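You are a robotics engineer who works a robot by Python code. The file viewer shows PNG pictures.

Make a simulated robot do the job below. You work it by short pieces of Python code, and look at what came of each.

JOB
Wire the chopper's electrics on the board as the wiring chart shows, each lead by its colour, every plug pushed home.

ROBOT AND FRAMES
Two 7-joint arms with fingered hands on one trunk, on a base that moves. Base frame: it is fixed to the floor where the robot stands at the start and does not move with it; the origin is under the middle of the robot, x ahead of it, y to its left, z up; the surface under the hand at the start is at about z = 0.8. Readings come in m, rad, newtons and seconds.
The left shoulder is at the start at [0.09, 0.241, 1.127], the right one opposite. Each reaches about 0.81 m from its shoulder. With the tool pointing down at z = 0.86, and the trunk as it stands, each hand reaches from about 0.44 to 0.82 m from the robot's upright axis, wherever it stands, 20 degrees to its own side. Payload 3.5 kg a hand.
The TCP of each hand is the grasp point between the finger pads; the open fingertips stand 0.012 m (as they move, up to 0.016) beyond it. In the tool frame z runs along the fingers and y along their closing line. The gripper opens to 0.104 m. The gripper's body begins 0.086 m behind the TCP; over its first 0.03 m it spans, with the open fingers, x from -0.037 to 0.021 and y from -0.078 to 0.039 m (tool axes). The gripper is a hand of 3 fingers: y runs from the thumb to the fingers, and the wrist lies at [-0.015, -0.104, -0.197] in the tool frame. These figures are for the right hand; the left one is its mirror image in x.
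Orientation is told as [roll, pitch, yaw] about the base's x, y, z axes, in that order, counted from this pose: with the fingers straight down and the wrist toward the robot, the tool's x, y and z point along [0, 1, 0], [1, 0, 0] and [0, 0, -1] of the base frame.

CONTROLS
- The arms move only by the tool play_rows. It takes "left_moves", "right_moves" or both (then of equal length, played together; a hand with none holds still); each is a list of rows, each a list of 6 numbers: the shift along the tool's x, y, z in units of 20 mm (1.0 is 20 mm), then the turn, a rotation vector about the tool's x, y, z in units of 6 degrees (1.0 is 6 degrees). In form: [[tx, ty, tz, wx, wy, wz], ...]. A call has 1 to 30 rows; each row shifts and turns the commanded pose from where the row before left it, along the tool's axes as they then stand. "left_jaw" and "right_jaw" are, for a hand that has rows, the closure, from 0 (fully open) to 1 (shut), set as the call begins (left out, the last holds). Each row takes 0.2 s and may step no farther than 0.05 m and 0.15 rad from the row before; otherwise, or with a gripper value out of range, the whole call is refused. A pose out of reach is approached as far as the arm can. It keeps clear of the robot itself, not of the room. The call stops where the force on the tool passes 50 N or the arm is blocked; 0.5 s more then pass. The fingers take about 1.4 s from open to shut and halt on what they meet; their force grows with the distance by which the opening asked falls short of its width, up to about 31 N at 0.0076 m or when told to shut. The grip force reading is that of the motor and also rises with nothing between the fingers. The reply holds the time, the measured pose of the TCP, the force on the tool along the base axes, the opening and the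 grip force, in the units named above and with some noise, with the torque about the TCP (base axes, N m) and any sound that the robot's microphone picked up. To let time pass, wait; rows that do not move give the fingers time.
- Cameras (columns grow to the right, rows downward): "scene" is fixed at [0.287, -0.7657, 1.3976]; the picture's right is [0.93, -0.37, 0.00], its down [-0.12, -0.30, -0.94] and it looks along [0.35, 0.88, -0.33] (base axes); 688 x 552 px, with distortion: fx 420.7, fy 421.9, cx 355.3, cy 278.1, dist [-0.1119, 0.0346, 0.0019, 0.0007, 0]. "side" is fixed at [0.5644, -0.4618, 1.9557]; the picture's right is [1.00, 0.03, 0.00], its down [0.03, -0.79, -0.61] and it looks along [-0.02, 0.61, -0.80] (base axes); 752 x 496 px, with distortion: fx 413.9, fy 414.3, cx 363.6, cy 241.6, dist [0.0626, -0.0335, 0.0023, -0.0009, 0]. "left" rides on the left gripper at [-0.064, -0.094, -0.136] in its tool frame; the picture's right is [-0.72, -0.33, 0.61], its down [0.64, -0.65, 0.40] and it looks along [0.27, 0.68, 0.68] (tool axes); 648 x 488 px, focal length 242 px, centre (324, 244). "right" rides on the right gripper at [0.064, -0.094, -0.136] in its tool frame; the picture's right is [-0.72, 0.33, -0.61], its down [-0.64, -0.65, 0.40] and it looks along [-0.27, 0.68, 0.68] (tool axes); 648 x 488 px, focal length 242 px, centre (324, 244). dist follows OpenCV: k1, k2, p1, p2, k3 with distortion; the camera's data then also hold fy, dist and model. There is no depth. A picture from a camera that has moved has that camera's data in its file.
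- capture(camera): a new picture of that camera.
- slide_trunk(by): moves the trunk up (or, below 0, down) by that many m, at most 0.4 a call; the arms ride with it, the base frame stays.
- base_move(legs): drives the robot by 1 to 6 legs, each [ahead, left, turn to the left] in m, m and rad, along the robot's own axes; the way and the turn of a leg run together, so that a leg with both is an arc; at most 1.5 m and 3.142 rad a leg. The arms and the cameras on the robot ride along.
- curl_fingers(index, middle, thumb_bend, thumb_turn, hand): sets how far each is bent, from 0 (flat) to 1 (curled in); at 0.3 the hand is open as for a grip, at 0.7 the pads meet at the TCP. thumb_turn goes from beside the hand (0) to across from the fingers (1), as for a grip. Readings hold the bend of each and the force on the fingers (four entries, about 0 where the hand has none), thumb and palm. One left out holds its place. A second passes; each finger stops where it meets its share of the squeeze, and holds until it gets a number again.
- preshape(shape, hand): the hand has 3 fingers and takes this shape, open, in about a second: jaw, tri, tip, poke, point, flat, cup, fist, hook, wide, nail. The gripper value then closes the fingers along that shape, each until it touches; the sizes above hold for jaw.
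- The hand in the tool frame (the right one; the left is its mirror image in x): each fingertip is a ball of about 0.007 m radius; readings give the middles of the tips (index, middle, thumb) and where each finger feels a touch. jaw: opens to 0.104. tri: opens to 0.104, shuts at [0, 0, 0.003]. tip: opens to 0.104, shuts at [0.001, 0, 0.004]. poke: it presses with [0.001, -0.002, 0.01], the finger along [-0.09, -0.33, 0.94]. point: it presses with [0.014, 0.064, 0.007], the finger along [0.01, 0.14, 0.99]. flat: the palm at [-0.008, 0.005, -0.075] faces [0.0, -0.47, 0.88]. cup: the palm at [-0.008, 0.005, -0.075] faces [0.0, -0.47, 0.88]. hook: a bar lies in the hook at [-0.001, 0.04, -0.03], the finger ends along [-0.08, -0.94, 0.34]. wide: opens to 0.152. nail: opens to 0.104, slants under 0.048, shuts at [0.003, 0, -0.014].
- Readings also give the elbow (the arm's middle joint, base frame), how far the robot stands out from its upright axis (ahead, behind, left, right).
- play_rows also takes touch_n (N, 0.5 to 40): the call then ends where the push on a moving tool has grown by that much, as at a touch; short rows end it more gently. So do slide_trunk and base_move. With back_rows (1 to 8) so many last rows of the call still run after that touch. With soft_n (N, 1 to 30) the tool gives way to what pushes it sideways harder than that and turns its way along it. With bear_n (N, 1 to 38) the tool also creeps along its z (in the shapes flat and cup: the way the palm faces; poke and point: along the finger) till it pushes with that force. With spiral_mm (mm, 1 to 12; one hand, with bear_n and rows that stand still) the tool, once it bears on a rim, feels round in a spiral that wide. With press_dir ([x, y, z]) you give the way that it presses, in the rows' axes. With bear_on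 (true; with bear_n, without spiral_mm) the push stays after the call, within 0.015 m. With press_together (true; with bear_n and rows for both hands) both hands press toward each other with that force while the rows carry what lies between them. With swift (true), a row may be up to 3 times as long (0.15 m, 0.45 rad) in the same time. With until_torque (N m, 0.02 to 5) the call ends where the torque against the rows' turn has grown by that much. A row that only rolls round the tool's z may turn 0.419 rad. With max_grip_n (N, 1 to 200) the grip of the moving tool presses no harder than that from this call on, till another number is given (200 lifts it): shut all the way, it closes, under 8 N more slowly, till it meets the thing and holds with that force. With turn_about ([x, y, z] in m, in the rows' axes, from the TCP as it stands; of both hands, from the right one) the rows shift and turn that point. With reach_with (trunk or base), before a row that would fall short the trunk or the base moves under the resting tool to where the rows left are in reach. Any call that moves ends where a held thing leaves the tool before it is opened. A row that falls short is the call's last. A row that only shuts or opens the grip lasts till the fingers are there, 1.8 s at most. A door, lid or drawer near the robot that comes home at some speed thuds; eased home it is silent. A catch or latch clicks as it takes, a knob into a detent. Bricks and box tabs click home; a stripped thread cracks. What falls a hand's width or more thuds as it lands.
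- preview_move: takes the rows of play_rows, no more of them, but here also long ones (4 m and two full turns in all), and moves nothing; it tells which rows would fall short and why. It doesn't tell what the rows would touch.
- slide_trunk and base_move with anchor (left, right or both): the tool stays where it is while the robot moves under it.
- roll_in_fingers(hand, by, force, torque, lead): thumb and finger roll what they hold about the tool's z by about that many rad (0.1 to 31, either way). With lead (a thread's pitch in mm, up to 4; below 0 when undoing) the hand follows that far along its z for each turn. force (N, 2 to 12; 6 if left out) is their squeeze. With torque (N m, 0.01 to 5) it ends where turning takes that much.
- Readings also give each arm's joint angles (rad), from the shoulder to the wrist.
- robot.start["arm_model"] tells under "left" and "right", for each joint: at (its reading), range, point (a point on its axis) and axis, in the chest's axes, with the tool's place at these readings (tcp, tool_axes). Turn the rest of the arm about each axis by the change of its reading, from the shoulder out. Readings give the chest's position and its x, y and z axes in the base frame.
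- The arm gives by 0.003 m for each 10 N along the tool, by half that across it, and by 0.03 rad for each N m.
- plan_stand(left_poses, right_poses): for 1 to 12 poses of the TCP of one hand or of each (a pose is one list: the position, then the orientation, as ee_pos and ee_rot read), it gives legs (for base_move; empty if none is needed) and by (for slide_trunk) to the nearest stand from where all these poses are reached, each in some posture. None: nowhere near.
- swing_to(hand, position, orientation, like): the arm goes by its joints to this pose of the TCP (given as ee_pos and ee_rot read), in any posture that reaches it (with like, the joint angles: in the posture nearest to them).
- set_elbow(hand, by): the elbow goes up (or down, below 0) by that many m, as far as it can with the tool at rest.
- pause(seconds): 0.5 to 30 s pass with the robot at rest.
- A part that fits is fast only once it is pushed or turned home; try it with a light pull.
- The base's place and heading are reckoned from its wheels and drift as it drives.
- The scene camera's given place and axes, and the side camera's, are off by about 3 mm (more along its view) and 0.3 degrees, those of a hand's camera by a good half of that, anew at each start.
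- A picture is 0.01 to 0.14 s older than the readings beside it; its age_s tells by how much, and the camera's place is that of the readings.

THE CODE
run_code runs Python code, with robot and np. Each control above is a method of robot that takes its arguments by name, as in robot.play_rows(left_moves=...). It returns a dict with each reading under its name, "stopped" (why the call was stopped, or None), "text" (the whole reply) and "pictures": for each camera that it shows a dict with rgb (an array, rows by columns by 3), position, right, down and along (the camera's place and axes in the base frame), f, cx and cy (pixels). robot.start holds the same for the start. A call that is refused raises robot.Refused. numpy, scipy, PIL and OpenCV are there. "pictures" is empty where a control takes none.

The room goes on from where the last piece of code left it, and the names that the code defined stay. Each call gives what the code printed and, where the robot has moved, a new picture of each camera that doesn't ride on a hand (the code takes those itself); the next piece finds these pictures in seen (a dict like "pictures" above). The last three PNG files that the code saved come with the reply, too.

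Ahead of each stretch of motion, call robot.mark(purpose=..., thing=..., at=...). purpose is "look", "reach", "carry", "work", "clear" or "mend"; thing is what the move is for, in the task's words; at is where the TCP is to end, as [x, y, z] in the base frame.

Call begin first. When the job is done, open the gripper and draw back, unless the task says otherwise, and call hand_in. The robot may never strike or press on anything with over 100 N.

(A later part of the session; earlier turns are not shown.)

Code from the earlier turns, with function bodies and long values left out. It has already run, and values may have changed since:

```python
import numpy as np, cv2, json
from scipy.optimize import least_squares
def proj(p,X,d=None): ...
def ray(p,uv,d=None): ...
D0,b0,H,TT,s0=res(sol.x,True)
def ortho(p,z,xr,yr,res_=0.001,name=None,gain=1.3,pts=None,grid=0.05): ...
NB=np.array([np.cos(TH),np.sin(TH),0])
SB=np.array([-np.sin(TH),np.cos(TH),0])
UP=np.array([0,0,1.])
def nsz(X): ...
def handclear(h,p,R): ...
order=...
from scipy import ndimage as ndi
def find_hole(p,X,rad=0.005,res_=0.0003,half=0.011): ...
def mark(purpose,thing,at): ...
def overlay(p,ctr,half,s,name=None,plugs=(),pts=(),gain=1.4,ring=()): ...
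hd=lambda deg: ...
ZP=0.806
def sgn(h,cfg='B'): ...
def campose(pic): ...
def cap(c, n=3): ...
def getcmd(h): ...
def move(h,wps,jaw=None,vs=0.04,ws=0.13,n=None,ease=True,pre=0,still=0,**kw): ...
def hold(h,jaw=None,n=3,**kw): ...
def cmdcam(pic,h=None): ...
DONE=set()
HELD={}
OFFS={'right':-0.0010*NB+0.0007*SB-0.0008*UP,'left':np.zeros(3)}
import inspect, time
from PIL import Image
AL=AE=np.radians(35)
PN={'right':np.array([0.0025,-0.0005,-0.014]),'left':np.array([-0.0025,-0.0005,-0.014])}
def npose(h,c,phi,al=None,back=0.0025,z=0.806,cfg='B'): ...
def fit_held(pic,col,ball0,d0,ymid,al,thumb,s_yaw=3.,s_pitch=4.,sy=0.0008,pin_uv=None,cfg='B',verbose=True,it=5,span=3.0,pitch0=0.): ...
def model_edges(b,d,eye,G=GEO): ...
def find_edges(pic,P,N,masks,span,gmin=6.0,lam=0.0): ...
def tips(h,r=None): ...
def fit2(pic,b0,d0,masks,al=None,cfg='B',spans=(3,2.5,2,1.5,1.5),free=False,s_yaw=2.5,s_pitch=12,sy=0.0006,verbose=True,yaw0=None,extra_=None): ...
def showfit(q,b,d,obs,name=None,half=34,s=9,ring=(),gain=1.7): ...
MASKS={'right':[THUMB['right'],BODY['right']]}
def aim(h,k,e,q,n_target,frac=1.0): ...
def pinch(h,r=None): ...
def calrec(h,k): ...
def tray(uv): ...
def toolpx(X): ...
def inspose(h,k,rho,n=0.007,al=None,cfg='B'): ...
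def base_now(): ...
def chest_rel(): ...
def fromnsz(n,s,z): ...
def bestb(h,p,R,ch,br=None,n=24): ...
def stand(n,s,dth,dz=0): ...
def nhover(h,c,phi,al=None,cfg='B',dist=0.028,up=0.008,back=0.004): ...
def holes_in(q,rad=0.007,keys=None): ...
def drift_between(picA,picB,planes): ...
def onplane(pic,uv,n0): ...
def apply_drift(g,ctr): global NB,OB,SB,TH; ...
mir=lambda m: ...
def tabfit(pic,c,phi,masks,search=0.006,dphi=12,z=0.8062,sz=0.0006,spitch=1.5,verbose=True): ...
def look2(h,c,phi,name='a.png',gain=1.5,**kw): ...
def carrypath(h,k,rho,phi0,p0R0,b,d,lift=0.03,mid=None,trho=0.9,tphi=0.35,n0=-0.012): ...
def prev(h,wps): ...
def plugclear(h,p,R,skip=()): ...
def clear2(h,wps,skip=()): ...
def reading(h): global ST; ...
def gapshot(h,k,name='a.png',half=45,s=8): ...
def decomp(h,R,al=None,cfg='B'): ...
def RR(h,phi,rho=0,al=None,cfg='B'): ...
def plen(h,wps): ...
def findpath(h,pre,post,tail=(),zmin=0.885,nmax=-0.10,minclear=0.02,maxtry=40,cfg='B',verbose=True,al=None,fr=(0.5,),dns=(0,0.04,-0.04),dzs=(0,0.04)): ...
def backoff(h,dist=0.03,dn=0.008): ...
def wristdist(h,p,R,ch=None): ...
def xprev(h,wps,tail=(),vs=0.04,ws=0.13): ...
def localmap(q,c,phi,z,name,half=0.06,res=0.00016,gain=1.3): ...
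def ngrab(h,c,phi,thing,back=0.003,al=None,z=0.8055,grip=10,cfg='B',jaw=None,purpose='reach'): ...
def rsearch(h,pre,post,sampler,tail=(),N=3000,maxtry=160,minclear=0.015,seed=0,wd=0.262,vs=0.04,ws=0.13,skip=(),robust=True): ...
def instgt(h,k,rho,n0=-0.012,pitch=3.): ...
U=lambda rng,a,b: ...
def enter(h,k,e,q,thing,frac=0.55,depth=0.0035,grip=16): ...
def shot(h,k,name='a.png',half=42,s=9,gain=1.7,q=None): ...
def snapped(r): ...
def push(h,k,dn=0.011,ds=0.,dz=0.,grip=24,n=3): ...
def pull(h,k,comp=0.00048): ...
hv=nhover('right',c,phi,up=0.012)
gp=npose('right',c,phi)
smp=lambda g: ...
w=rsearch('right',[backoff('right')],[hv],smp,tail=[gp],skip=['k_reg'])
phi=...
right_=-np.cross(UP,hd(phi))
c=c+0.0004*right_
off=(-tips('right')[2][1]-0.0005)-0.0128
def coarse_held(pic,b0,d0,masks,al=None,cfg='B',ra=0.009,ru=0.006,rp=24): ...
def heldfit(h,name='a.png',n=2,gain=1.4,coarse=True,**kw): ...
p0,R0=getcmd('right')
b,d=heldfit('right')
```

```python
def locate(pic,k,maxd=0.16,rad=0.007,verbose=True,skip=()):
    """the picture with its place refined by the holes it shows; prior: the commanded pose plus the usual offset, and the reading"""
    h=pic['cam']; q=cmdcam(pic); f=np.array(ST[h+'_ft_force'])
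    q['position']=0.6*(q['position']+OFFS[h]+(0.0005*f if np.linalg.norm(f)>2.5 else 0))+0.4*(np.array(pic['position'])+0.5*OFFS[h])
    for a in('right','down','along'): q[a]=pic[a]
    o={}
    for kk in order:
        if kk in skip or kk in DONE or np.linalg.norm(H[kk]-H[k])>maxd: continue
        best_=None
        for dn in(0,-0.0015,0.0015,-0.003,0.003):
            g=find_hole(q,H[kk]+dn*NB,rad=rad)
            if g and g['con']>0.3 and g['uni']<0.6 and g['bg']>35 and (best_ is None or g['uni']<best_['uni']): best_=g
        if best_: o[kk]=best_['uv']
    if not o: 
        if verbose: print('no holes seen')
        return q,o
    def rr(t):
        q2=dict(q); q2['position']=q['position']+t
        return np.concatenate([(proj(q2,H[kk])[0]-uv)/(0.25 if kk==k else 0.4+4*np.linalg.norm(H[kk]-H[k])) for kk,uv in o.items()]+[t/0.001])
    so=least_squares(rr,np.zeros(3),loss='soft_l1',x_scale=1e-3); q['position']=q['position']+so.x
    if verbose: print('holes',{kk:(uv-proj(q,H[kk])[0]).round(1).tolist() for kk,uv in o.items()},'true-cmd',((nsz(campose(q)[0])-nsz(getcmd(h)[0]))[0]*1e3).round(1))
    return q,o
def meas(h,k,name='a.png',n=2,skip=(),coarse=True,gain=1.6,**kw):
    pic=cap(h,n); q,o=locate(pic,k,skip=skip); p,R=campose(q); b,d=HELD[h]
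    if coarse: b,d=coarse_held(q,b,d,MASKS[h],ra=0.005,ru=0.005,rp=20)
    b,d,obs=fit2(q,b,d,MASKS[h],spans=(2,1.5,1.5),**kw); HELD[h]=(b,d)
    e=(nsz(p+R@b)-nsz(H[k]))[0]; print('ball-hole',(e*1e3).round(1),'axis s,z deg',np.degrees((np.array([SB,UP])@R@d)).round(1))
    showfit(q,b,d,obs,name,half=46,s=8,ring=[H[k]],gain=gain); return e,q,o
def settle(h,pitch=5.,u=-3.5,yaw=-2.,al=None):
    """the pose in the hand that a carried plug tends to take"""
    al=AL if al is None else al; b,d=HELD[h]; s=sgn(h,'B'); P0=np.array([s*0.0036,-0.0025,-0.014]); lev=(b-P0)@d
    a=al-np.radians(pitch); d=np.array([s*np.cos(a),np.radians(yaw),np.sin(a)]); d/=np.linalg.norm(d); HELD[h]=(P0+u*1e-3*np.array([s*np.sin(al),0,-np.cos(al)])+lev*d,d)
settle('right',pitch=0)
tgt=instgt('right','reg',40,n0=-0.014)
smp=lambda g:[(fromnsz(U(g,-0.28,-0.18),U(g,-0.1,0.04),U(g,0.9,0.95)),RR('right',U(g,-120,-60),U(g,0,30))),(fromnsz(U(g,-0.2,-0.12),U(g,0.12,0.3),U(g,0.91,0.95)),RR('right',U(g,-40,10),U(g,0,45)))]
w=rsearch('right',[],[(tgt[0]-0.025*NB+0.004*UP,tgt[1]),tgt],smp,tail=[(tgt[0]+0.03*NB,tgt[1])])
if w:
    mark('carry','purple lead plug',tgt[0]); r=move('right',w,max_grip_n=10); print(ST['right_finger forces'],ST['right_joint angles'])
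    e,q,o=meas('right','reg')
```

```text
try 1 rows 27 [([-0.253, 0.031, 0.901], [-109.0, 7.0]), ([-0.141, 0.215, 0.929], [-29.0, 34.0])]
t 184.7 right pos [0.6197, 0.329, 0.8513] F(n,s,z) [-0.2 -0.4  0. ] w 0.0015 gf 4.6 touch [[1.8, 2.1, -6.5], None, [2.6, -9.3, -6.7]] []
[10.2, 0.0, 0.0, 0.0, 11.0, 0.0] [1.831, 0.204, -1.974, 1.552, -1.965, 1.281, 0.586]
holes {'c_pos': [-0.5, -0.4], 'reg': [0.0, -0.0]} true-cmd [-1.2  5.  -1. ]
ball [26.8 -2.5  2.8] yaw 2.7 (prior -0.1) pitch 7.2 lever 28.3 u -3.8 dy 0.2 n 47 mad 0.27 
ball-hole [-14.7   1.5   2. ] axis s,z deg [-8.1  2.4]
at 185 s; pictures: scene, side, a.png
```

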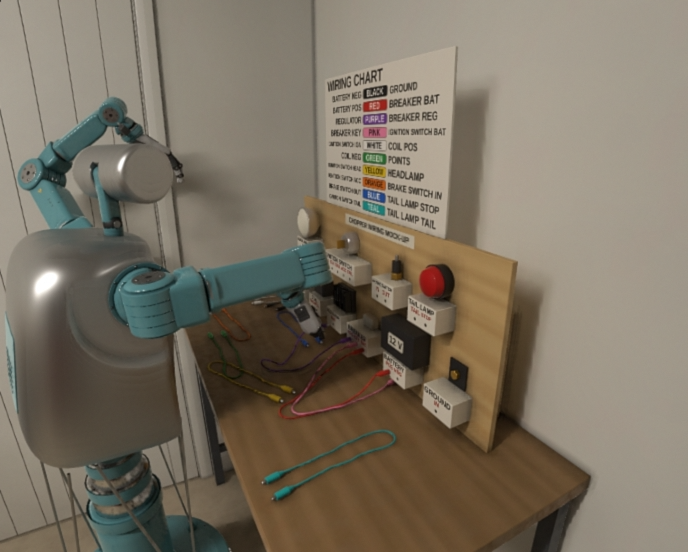

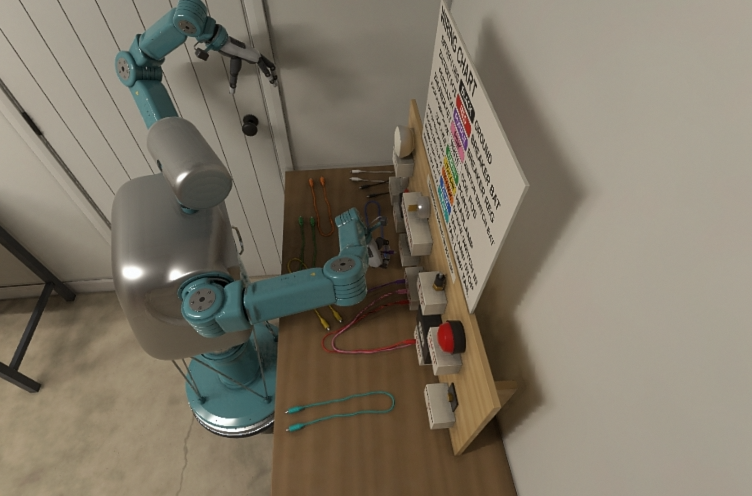

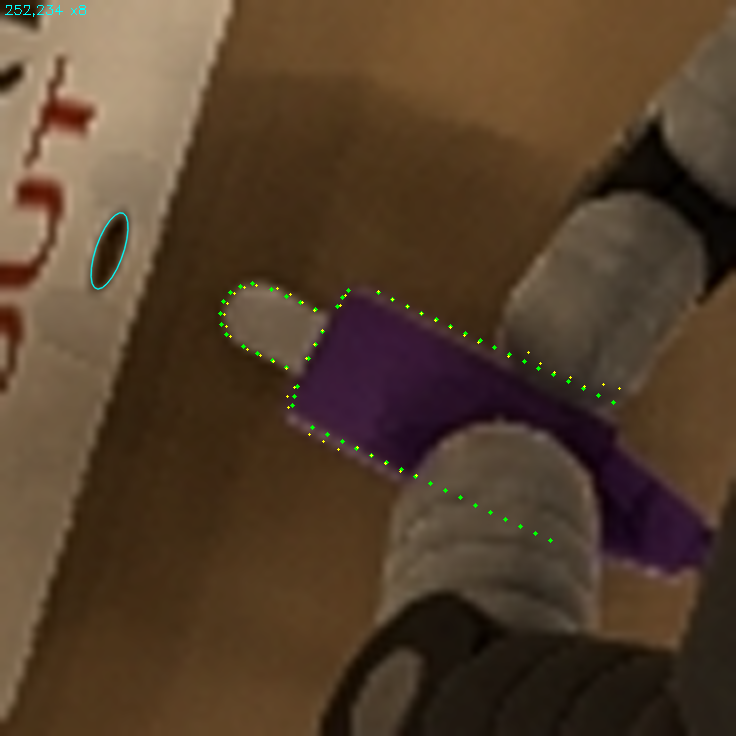

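```python
src=inspect.getsource(model_edges)
src=src.replace("        for a in np.linspace(lb+0.0025","        for a in np.linspace(0.15,0.85,6): P.append(c-(lb+0.0108*a)*d+sg*(0.0049-0.0019*a)*e); N.append(sg*e); T.append(4)\n        for a in np.linspace(lb+0.0025")
MESRC=src; exec(src)
pic=cap('right',1); q2=dict(q); q2['rgb']=pic['rgb']; q2.pop('_sm',None)
m_idx=np.array([(495,330),(640,330),(640,405),(615,412),(495,352)])/8+[252,234]-0.5
b,d=HELD['right']; un=np.array([np.sin(AL),0,-np.cos(AL)]); d1=d+0.09*un; d1/=np.linalg.norm(d1)
b,d,obs=fit2(q2,b,d1,MASKS['right']+[m_idx],spans=(2,1.5,1.5),s_pitch=20); HELD['right']=(b,d); p,R=campose(q2)
e=(nsz(p+R@b)-nsz(H['reg']))[0]; ax=np.degrees((np.array([SB,UP])@R@d)); print((e*1e3).round(1),ax.round(1)); showfit(q2,b,d,obs,'b.png',half=46,s=8,ring=[H['reg']])
if np.median(np.abs(obs[2]))<0.35 and np.abs(ax).max()<18:
    r=enter('right','reg',e,q2,'purple lead plug',frac=0.7,grip=10,depth=0.003); shot('right','reg')
```

```text
ball [26.4 -1.2  4.5] yaw 5.0 (prior -0.1) pitch 9.9 lever 28.6 u -6.7 dy 0.3 n 48 mad 0.11 
[-14.1   1.6  -0. ] [-11.6   3. ]
clear 3.1 28.5 every row is in reach
t 186.2 right pos [0.6333, 0.326, 0.8517] F(n,s,z) [-2.3  0.4  0.2] w 0.0017 gf 7.1 touch [[1.0, 1.8, -6.8], None, [1.6, -10.3, -7.6]] []
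   ff [9.4, 0.0, 0.0, 0.0, 11.1, 0.0]
at 186 s; pictures: scene, side, b.png, a.png
```

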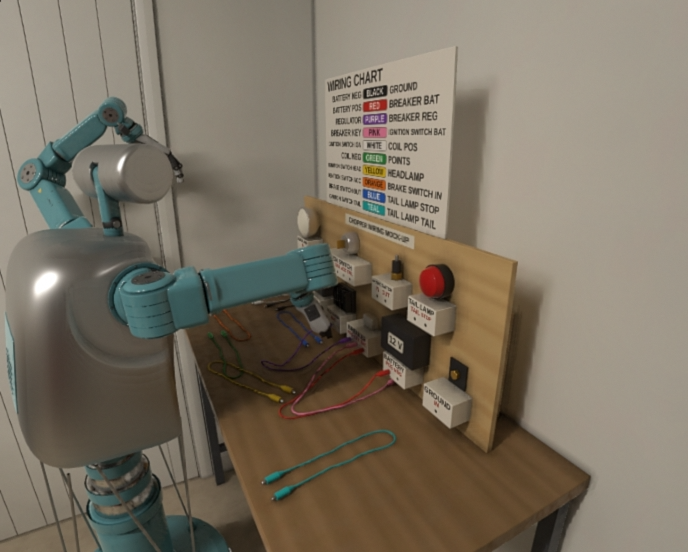

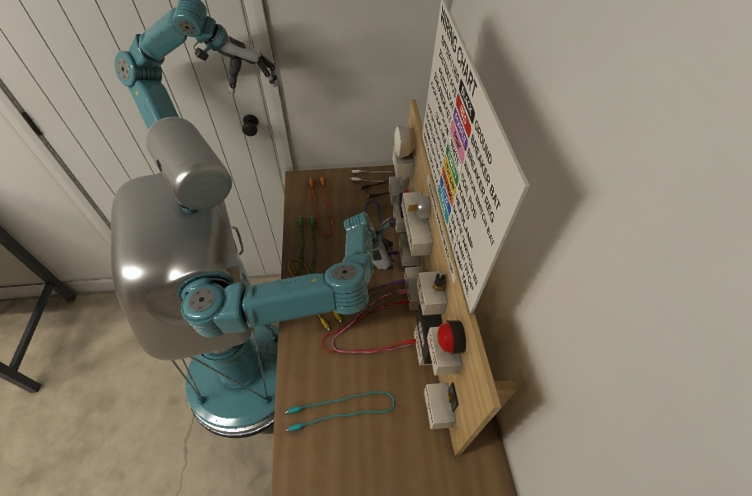

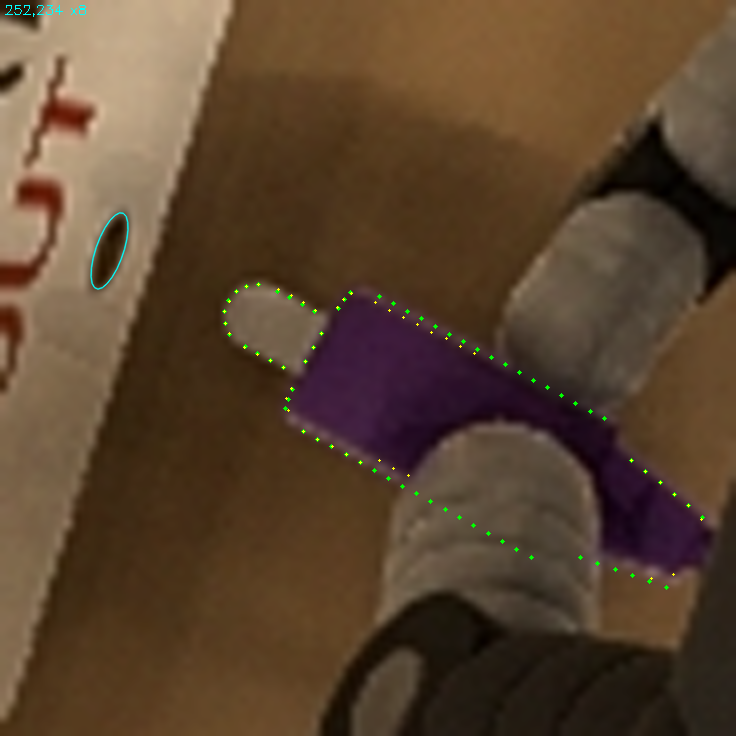

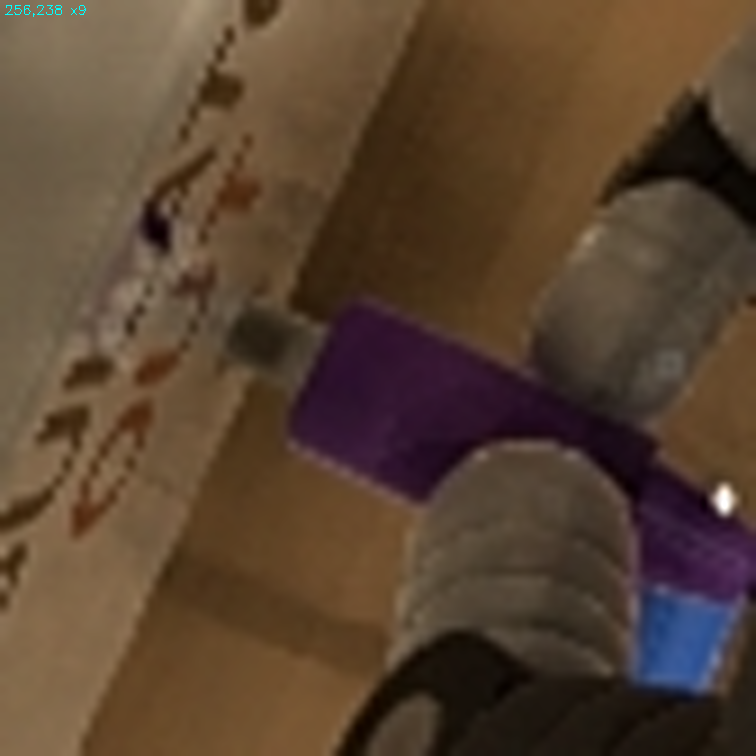

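```python
if push('right','reg',0.0145,-0.0005,0.0005,grip=30,n=4): print('held',pull('right','reg'))
shot('right','reg');
```

```text
t 187.3 right pos [0.6424, 0.326, 0.8521] F(n,s,z) [-15.2  -1.8  -1.2] w 0.0006 gf 29.9 touch [[1.8, 2.0, -6.9], None, [3.2, -10.2, -7.3]] ['heard: snap']
{'h': 'right', 'k': 'reg', 'cmd': array([-9.6, -7.4,  5.1]), 'meas': array([-18.1,  -6.1,   4.3]), 'F': array([-15.2,  -1.8,  -1.2])}
t 188.2 right pos [0.6429, 0.3235, 0.852] F(n,s,z) [ 3.5  3.1 -0.2] w 0.0002 gf 13.6 touch [[1.8, 2.7, -6.6], None, [2.8, -10.7, -7.0]] []
{'h': 'right', 'k': 'reg', 'cmd': array([-18.4,  -7.2,   5.9]), 'meas': array([-18.7,  -5.6,   6. ]), 'F': array([ 3.5,  3.1, -0.2])}
held True
at 188 s; pictures: scene, side, a.png
```

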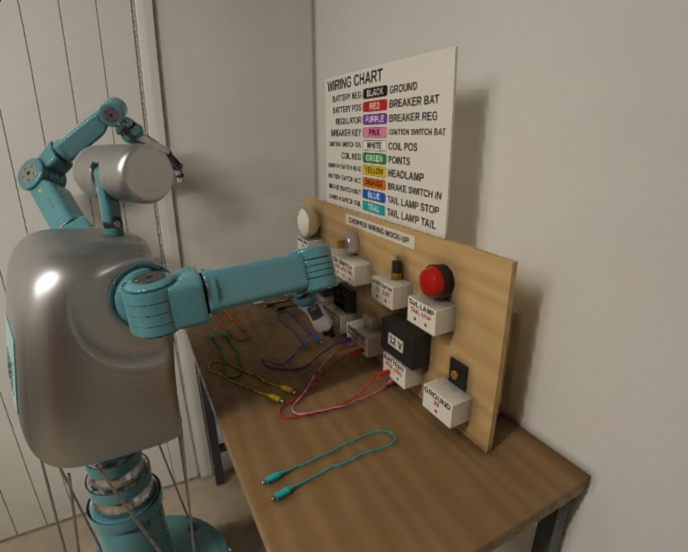

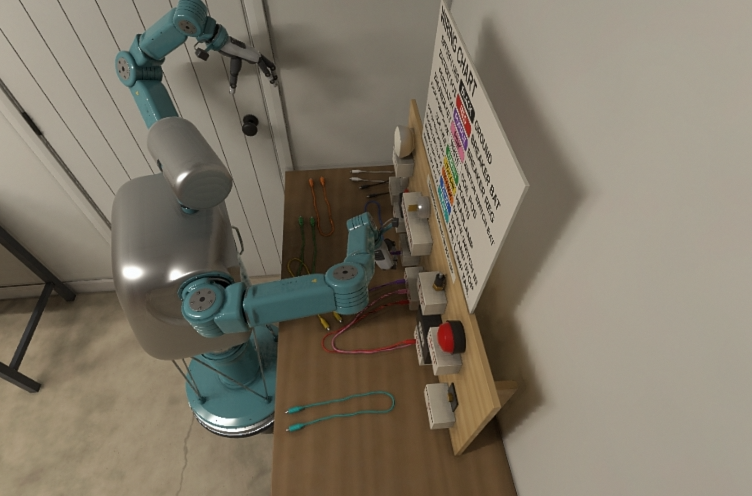

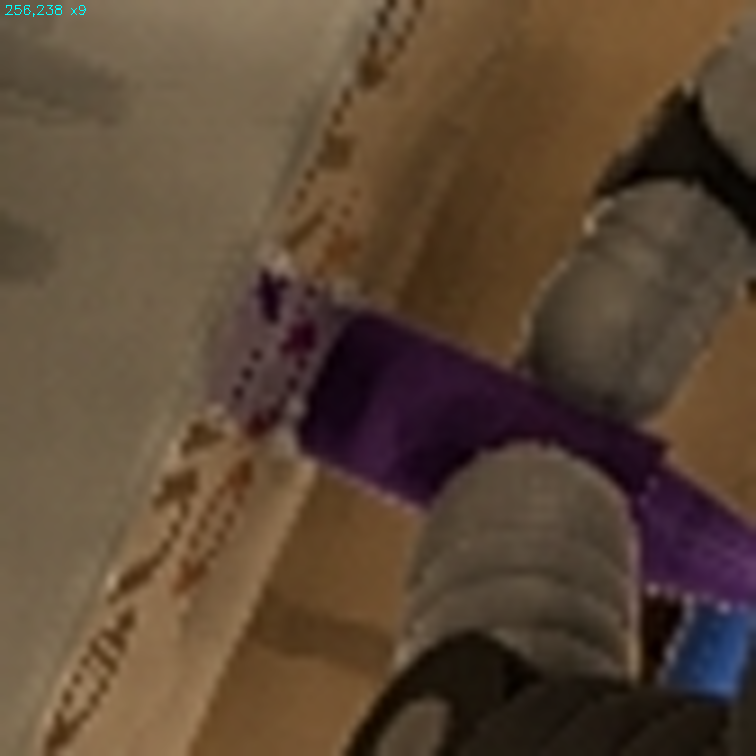

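```python
ps=cap('side',8); pc=cap('scene',8); pl=cap('left',6)
a2=ortho(ps,0.803,(0.38,0.78),(-0.16,0.2),0.0005,None,gain=1.7); a3=ortho(pc,0.803,(0.38,0.78),(-0.16,0.2),0.0005,None,gain=1.7)
Image.fromarray(np.hstack([a2,a3])).save('a.png')
u=proj(pc,np.array([0.62,0.02,0.82]))[0].astype(int); Image.fromarray(np.clip(pc['rgb'][u[1]-60:u[1]+50,u[0]-110:u[0]+60]*1.6,0,255).astype('uint8')).resize((1360,880),Image.LANCZOS).save('b.png')
Image.fromarray(np.clip(pl['rgb']*1.5,0,255).astype('uint8')).resize((1296,976),Image.LANCZOS).save('c.png')
```

```text
at 188 s; pictures: a.png, b.png, c.png
```

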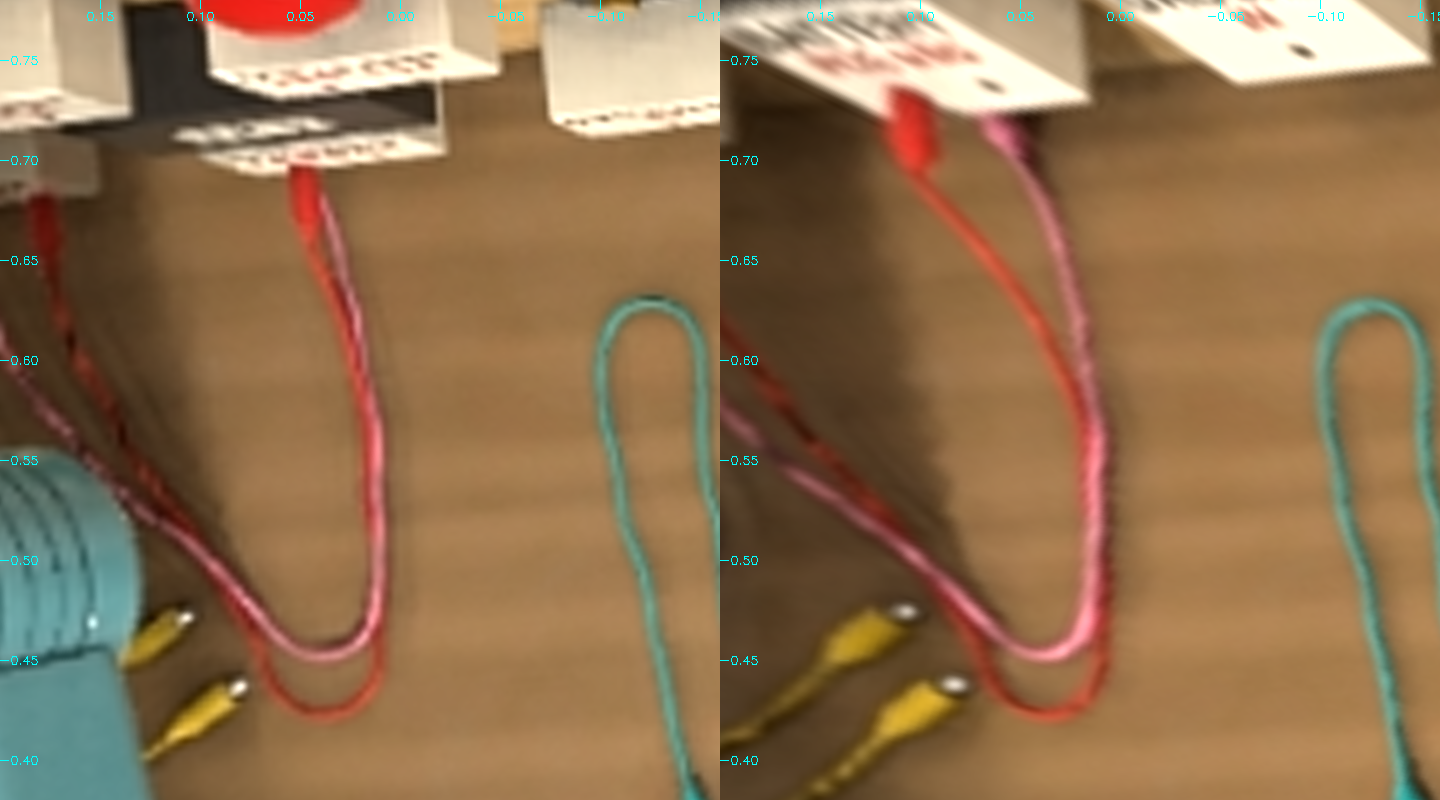

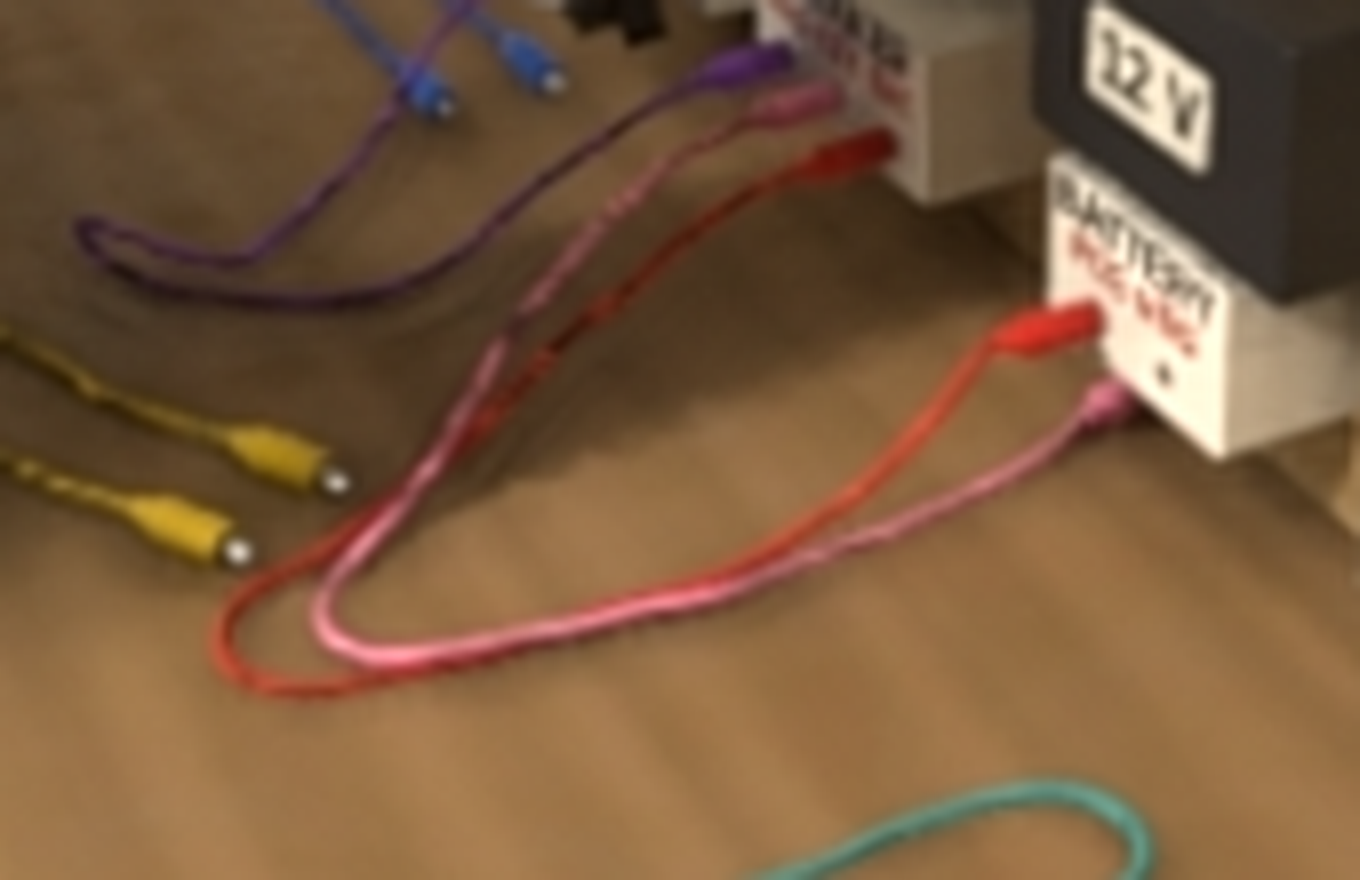

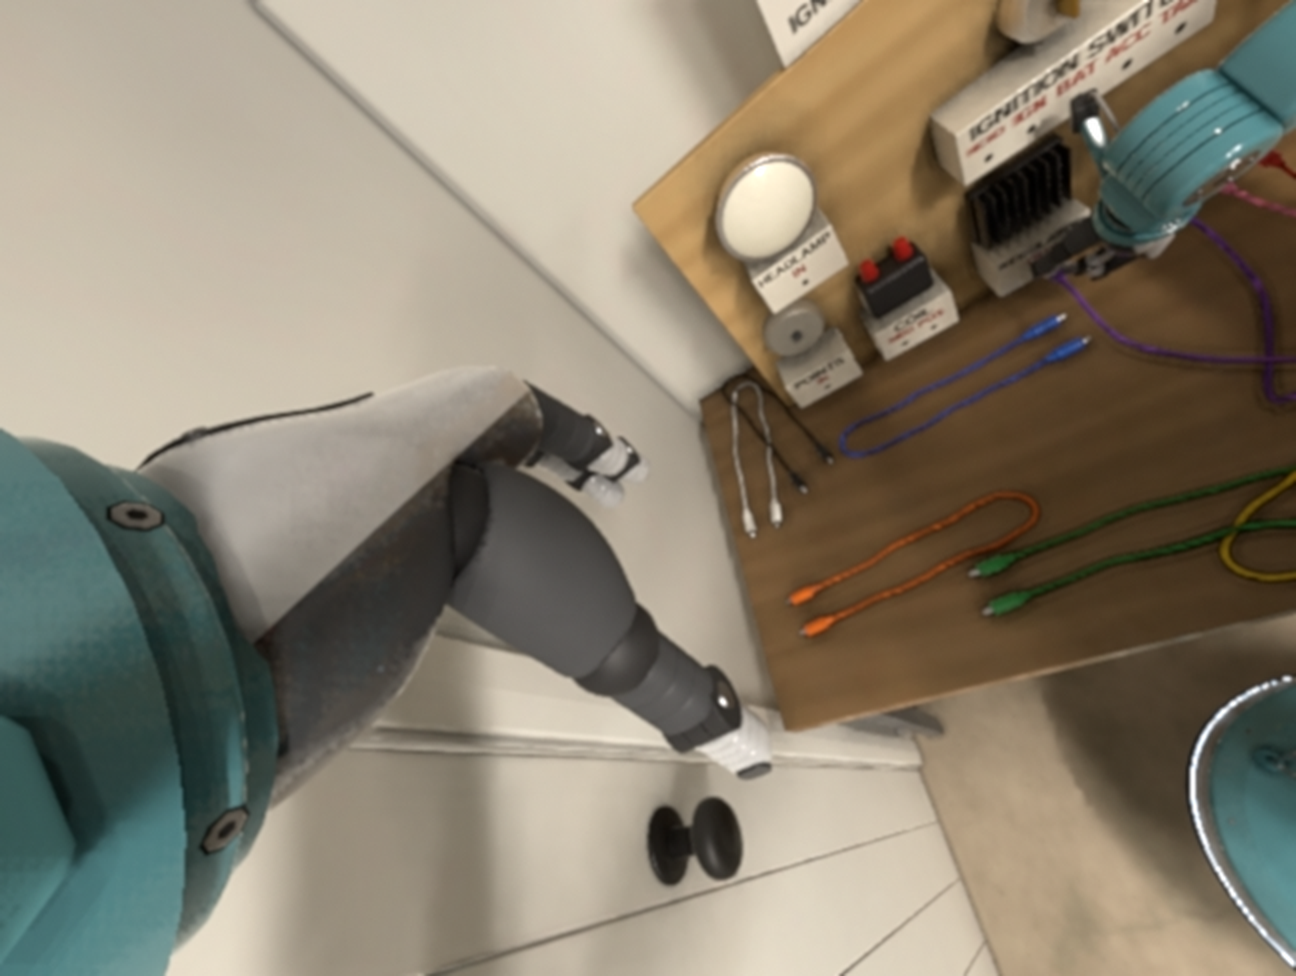

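```python
AL2=np.radians(12)
def ppose(h,P,phi,rho=0,al=None):
    R=RR(h,phi,rho,al); return np.array(P)-R@PN[h],R
hv=ppose('right',[0.575,0.16,0.885],30,0,AL2); gp=ppose('right',[0.58,0.163,0.83],30,0,AL2)
tail=[gp,ppose('right',[0.50,0.07,0.84],30,0,AL2),ppose('right',[0.44,-0.15,0.84],30,0,AL2)]
print(handclear('right',*hv),handclear('right',*gp),plugclear('right',*gp),[round(wristdist('right',*x),3) for x in tail])
for ph_e,rho_e in((30,0),(0,0),(-30,0),(-30,20),(60,0),(80,0)):
    tail=[gp,ppose('right',[0.50,0.07,0.84],(30+ph_e)/2,rho_e,AL2),ppose('right',[0.44,-0.15,0.84],ph_e,rho_e,AL2)]
    print(ph_e,rho_e,[round(wristdist('right',*x),3) for x in tail],prev('right',[backoff('right'),hv]+tail)[1][:140])
```

```text
0.07624110033366158 0.02543444280220137 0.03299657964201606 [np.float64(0.397), np.float64(0.28), np.float64(0.182)]
30 0 [np.float64(0.397), np.float64(0.28), np.float64(0.182)] right hand would fall short: row 14, 15, 16, 17 (row 14: joint 4 at its end (1 is at the shoulder); short by 0.043 m and 0.0 rad; the last p
0 0 [np.float64(0.397), np.float64(0.308), np.float64(0.21)] right hand would fall short: row 15, 16, 17 (row 15: joint 4 at its end (1 is at the shoulder); short by 0.033 m and 0.035 rad; the last pos
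-30 0 [np.float64(0.397), np.float64(0.336), np.float64(0.261)] every row is in reach
-30 20 [np.float64(0.397), np.float64(0.29), np.float64(0.226)] right hand would fall short: row 16, 17 (row 16: joint 4 at its end (1 is at the shoulder); short by 0.035 m and 0.07 rad; the last pose is 
60 0 [np.float64(0.397), np.float64(0.255), np.float64(0.195)] right hand would fall short: row 13, 14, 15, 16, 17 (row 13: joint 4 at its end (1 is at the shoulder); short by 0.033 m and 0.035 rad; the 
80 0 [np.float64(0.397), np.float64(0.241), np.float64(0.223)] right hand would fall short: row 13, 14, 15, 16, 17 (row 13: joint 4 at its end (1 is at the shoulder); short by 0.045 m and 0.087 rad; the
at 188 s; pictures: scene, side
```

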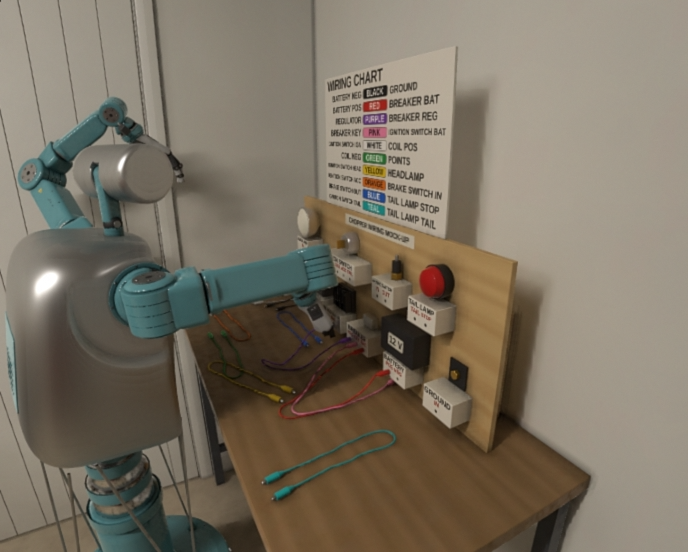

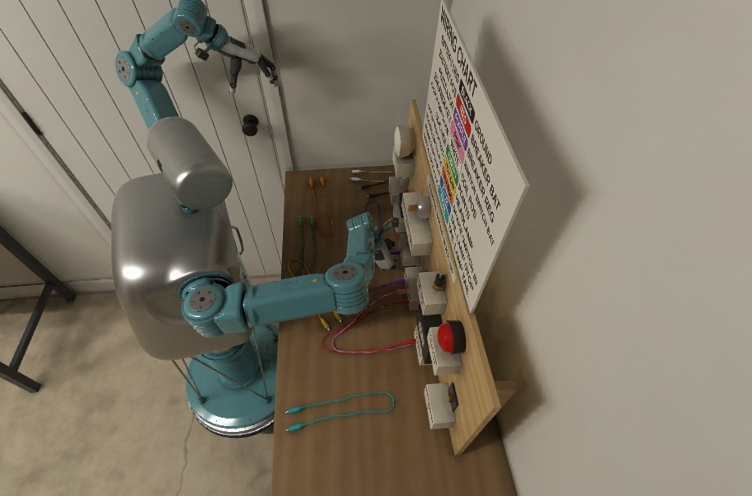

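```python
tail=[gp,ppose('right',[0.51,0.04,0.85],28,0,np.radians(-5)),ppose('right',[0.47,-0.16,0.85],20,0,np.radians(-15))]
print([round(wristdist('right',*x),3) for x in tail],[round(handclear('right',*x),3) for x in tail])
via=ppose('right',[0.575,0.25,0.905],20,20,np.radians(25))
w=[backoff('right'),via,hv]; ok,t,n_=prev('right',w+tail); print(t,clear2('right',w,skip=['reg']))
if ok:
    mark('mend','pink lead',gp[0]); r=move('right',w,jaw=0.78,pre=1,max_grip_n=10); print(ST['right_joint angles'])
    q=cap('right',4); Image.fromarray(np.clip(q['rgb']*1.6,0,255).astype('uint8')).resize((1296,976),Image.LANCZOS).save('a.png')
    pc=cap('scene',8); u=proj(pc,np.array([0.58,0.15,0.84]))[0].astype(int); print(u-[70,50]); Image.fromarray(np.clip(pc['rgb'][u[1]-50:u[1]+60,u[0]-70:u[0]+70]*1.8,0,255).astype('uint8')).resize((1120,880),Image.LANCZOS).save('b.png')
```

```text
[np.float64(0.397), np.float64(0.316), np.float64(0.272)] [np.float64(0.025), np.float64(0.045), np.float64(0.045)]
every row is in reach [(2, 27), (11, 28), (26, 25), (39, 33), (53, 45), (62, 50), (64, 50), (67, 53), (73, 50), (76, 48), (76, 47)]
t 191.8 right pos [0.5777, 0.1604, 0.8704] F(n,s,z) [-0.1 -0.6 -0.2] w 0.0234 gf 0.0 touch None []
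[2.091, 0.367, -2.19, 1.932, -1.77, 1.6, -0.122]
[258 312]
at 192 s; pictures: scene, side, a.png, b.png
```

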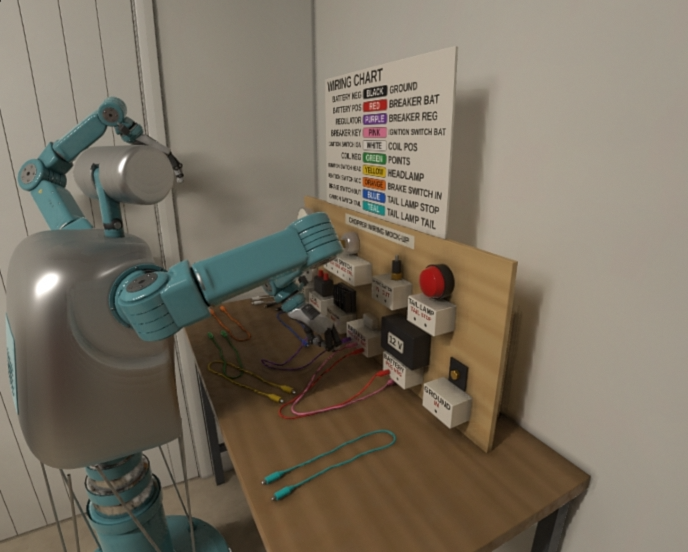

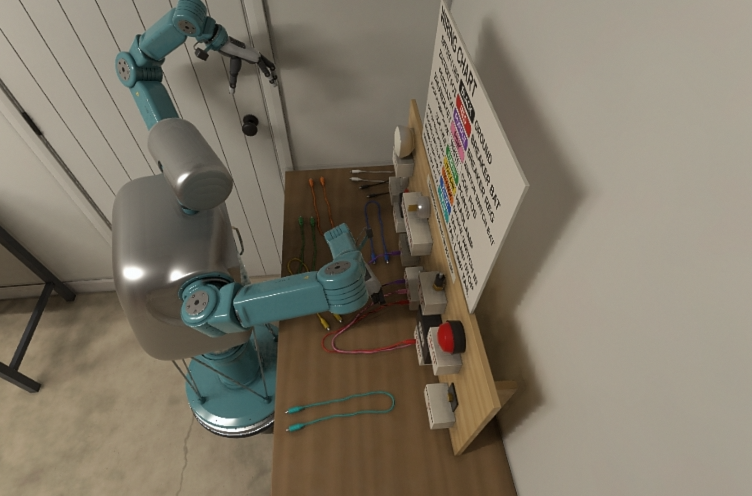

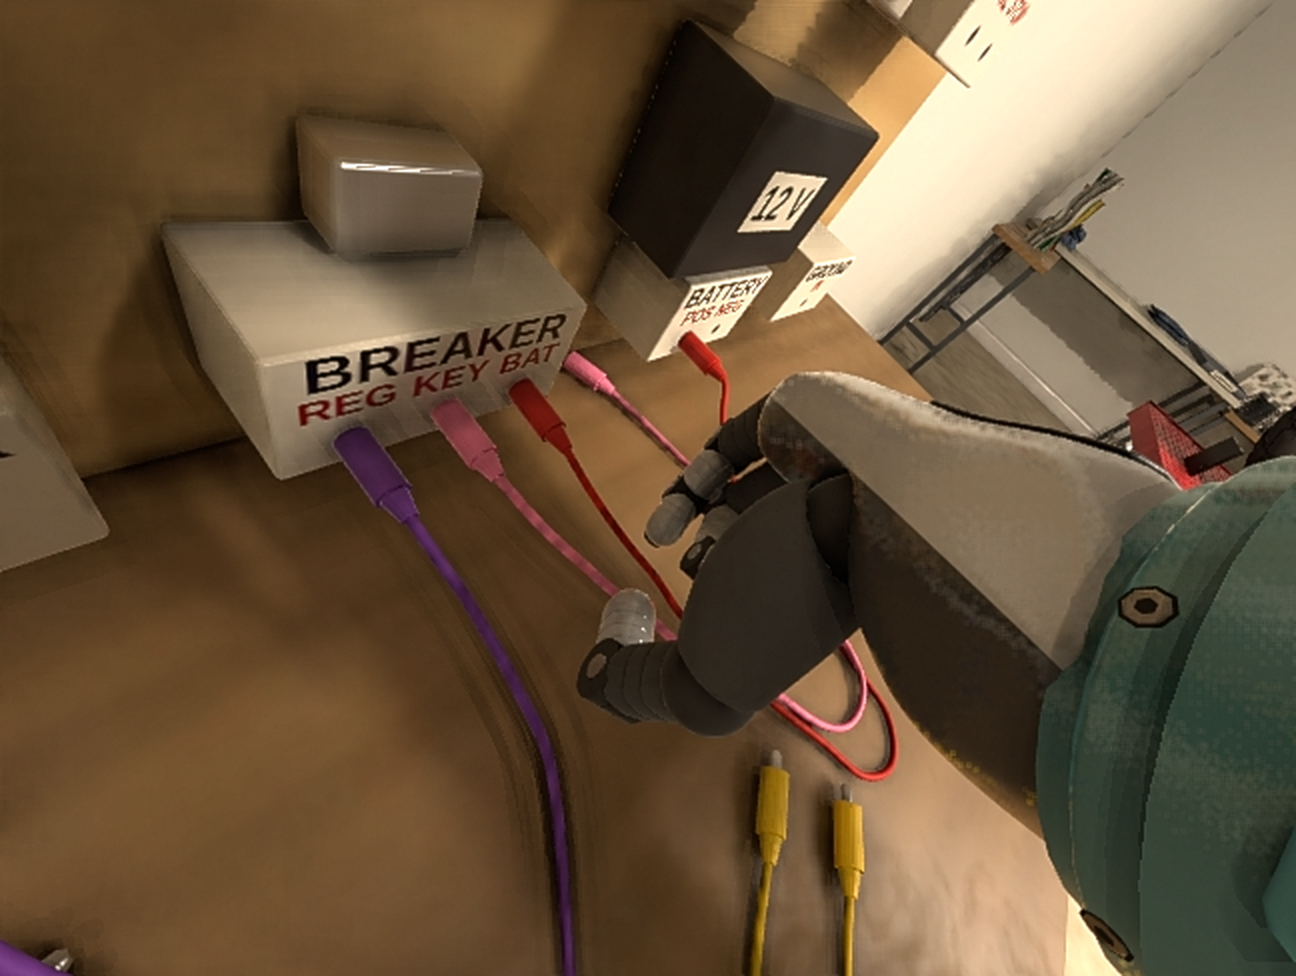

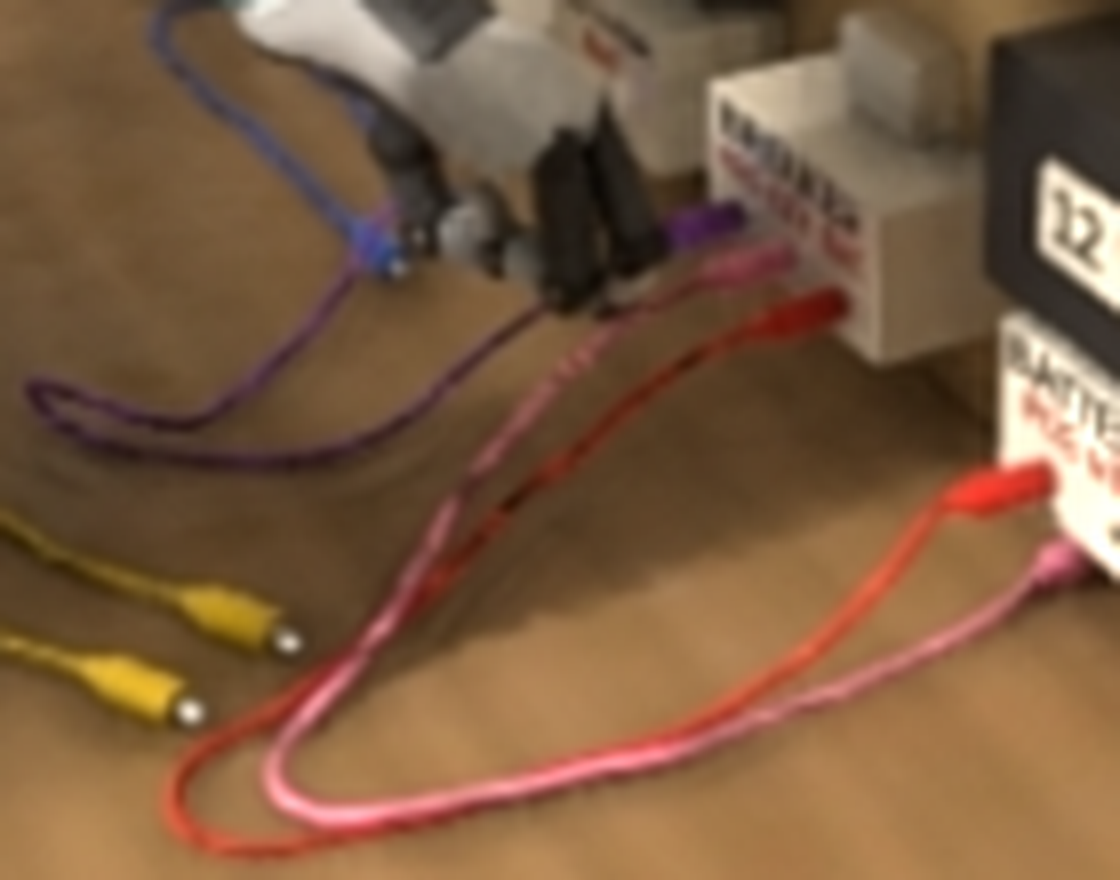

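```python
def curve3(pa,ua,pb,ub,tr=(0.05,0.6)):
    ub=np.array(ub,float); D=np.vstack([a+(b-a)*np.linspace(0,1,30)[:,None] for a,b in zip(ub[:-1],ub[1:])]); out=[]
    for u in ua:
        o_,v=ray(pa,u); ts=np.arange(tr[0],tr[1],0.0005); X=o_+ts[:,None]*v; X=X[X[:,2]>0.795]; pr_=proj(pb,X); dd=np.linalg.norm(pr_[:,None]-D[None],axis=2).min(1); out.append(X[dd.argmin()])
    return np.array(out)
f2=lambda L:np.array(L)/2-0.25; f8=lambda L:np.array(L)/8+[258,312]-0.44
pk=curve3(q,f2([(500,478),(530,520),(570,558),(610,592),(665,632)]),pc,f8([(730,275),(700,285),(640,312),(590,352),(540,400),(490,460),(450,510),(420,570),(380,635)]))
rd=curve3(q,f2([(570,455),(600,505),(640,560),(678,610)]),pc,f8([(780,320),(750,328),(690,362),(630,405),(570,460),(510,505),(460,560),(420,605)]))
print(pk.round(4)); print(rd.round(4)); print(H['k_key']-0.038*NB,H['k_bat']-0.038*NB)
```

```text
[[0.6378 0.177  0.8582]
 [0.6182 0.1742 0.8554]
 [0.5989 0.1658 0.8511]
 [0.5803 0.1557 0.846 ]
 [0.5548 0.1383 0.8374]]
[[0.6385 0.1428 0.8576]
 [0.6146 0.1391 0.8503]
 [0.5865 0.1306 0.8407]
 [0.5592 0.121  0.8307]]
[0.6342331  0.1796466  0.85904384] [0.63824151 0.14388478 0.85904384]
at 192 s; pictures: none, as the robot has not moved
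```

```python
P=np.array([0.589,0.1615,0.836]); g1=ppose('right',P+[0,0,0.026],28,0,AL2); gp=ppose('right',P,28,0,AL2)
mark('mend','pink lead',gp[0]); r=move('right',[g1,gp],vs=0.016); r=hold('right',1.0,3,max_grip_n=8)
q=cap('right',3); p,R=campose(q); overlay(q,p+R@PN['right'],70,6,'a.png',gain=1.8);
```

```text
t 193.2 right pos [0.5916, 0.1619, 0.8212] F(n,s,z) [-0.1  0.1  0.7] w 0.0234 gf 0.1 touch None []
t 195.3 right pos [0.5917, 0.1619, 0.8214] F(n,s,z) [-0.6 -0.1  0.2] w 0.0001 gf 7.8 touch None []
at 196 s; pictures: scene, side, a.png
```

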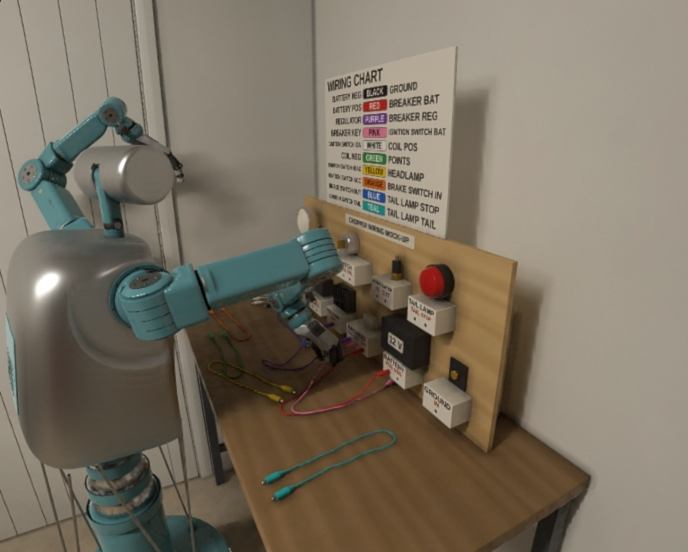

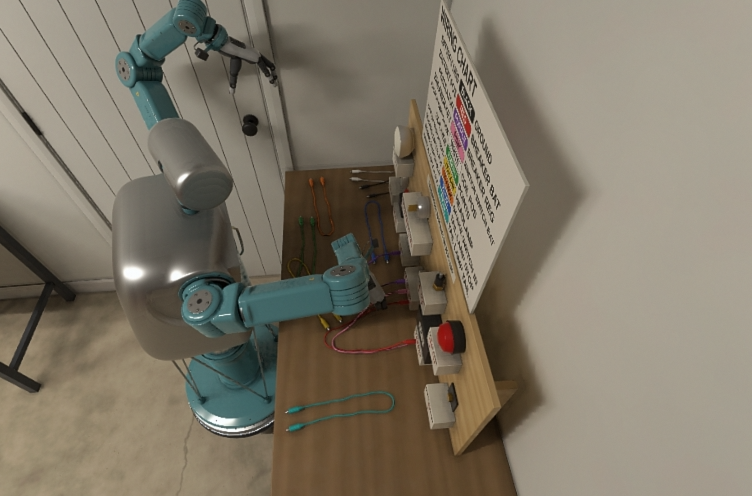

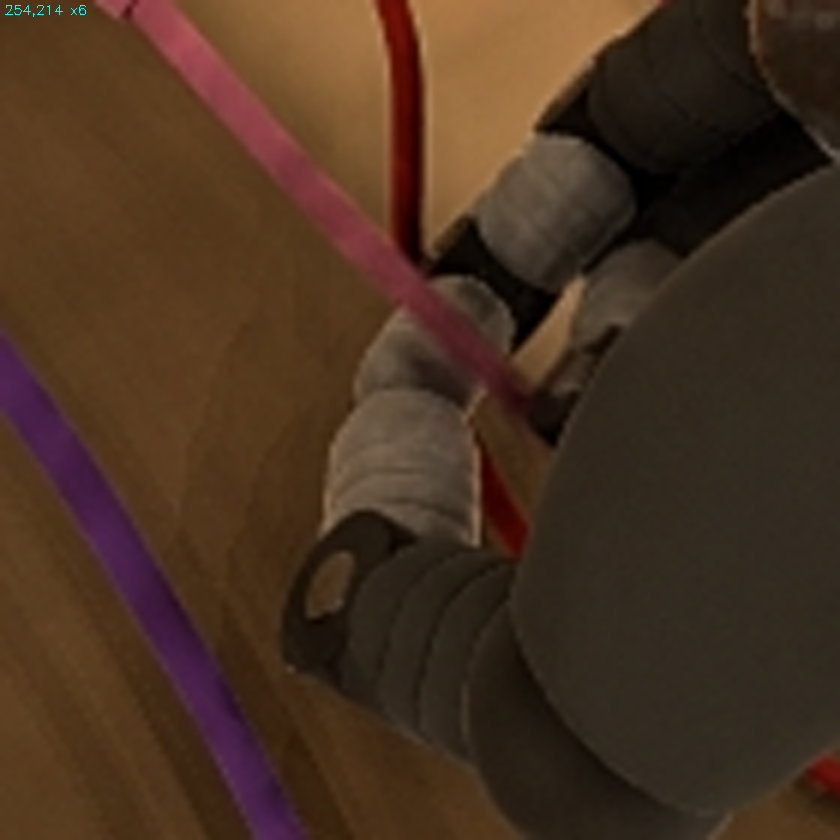

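```python
w1=[ppose('right',[0.555,0.125,0.85],30,0,np.radians(3)),ppose('right',[0.50,0.005,0.855],35,0,np.radians(-10))]
w2=[ppose('right',[0.475,-0.155,0.85],35,0,np.radians(-18))]
print([round(wristdist('right',*x),3) for x in w1+w2],prev('right',w1+w2)[1][:150])
mark('mend','pink lead',w2[0][0]); r=move('right',w1,vs=0.022)
q=cap('right',2); Image.fromarray(np.clip(q['rgb']*1.5,0,255).astype('uint8')).resize((1296,976),Image.LANCZOS).save('a.png')
```

```text
[np.float64(0.373), np.float64(0.292), np.float64(0.257)] every row is in reach
t 200.7 right pos [0.4965, 0.0038, 0.843] F(n,s,z) [ 0.1  0.1 -0.3] w 0.0001 gf 7.6 touch None []
at 202 s; pictures: scene, side, a.png
```

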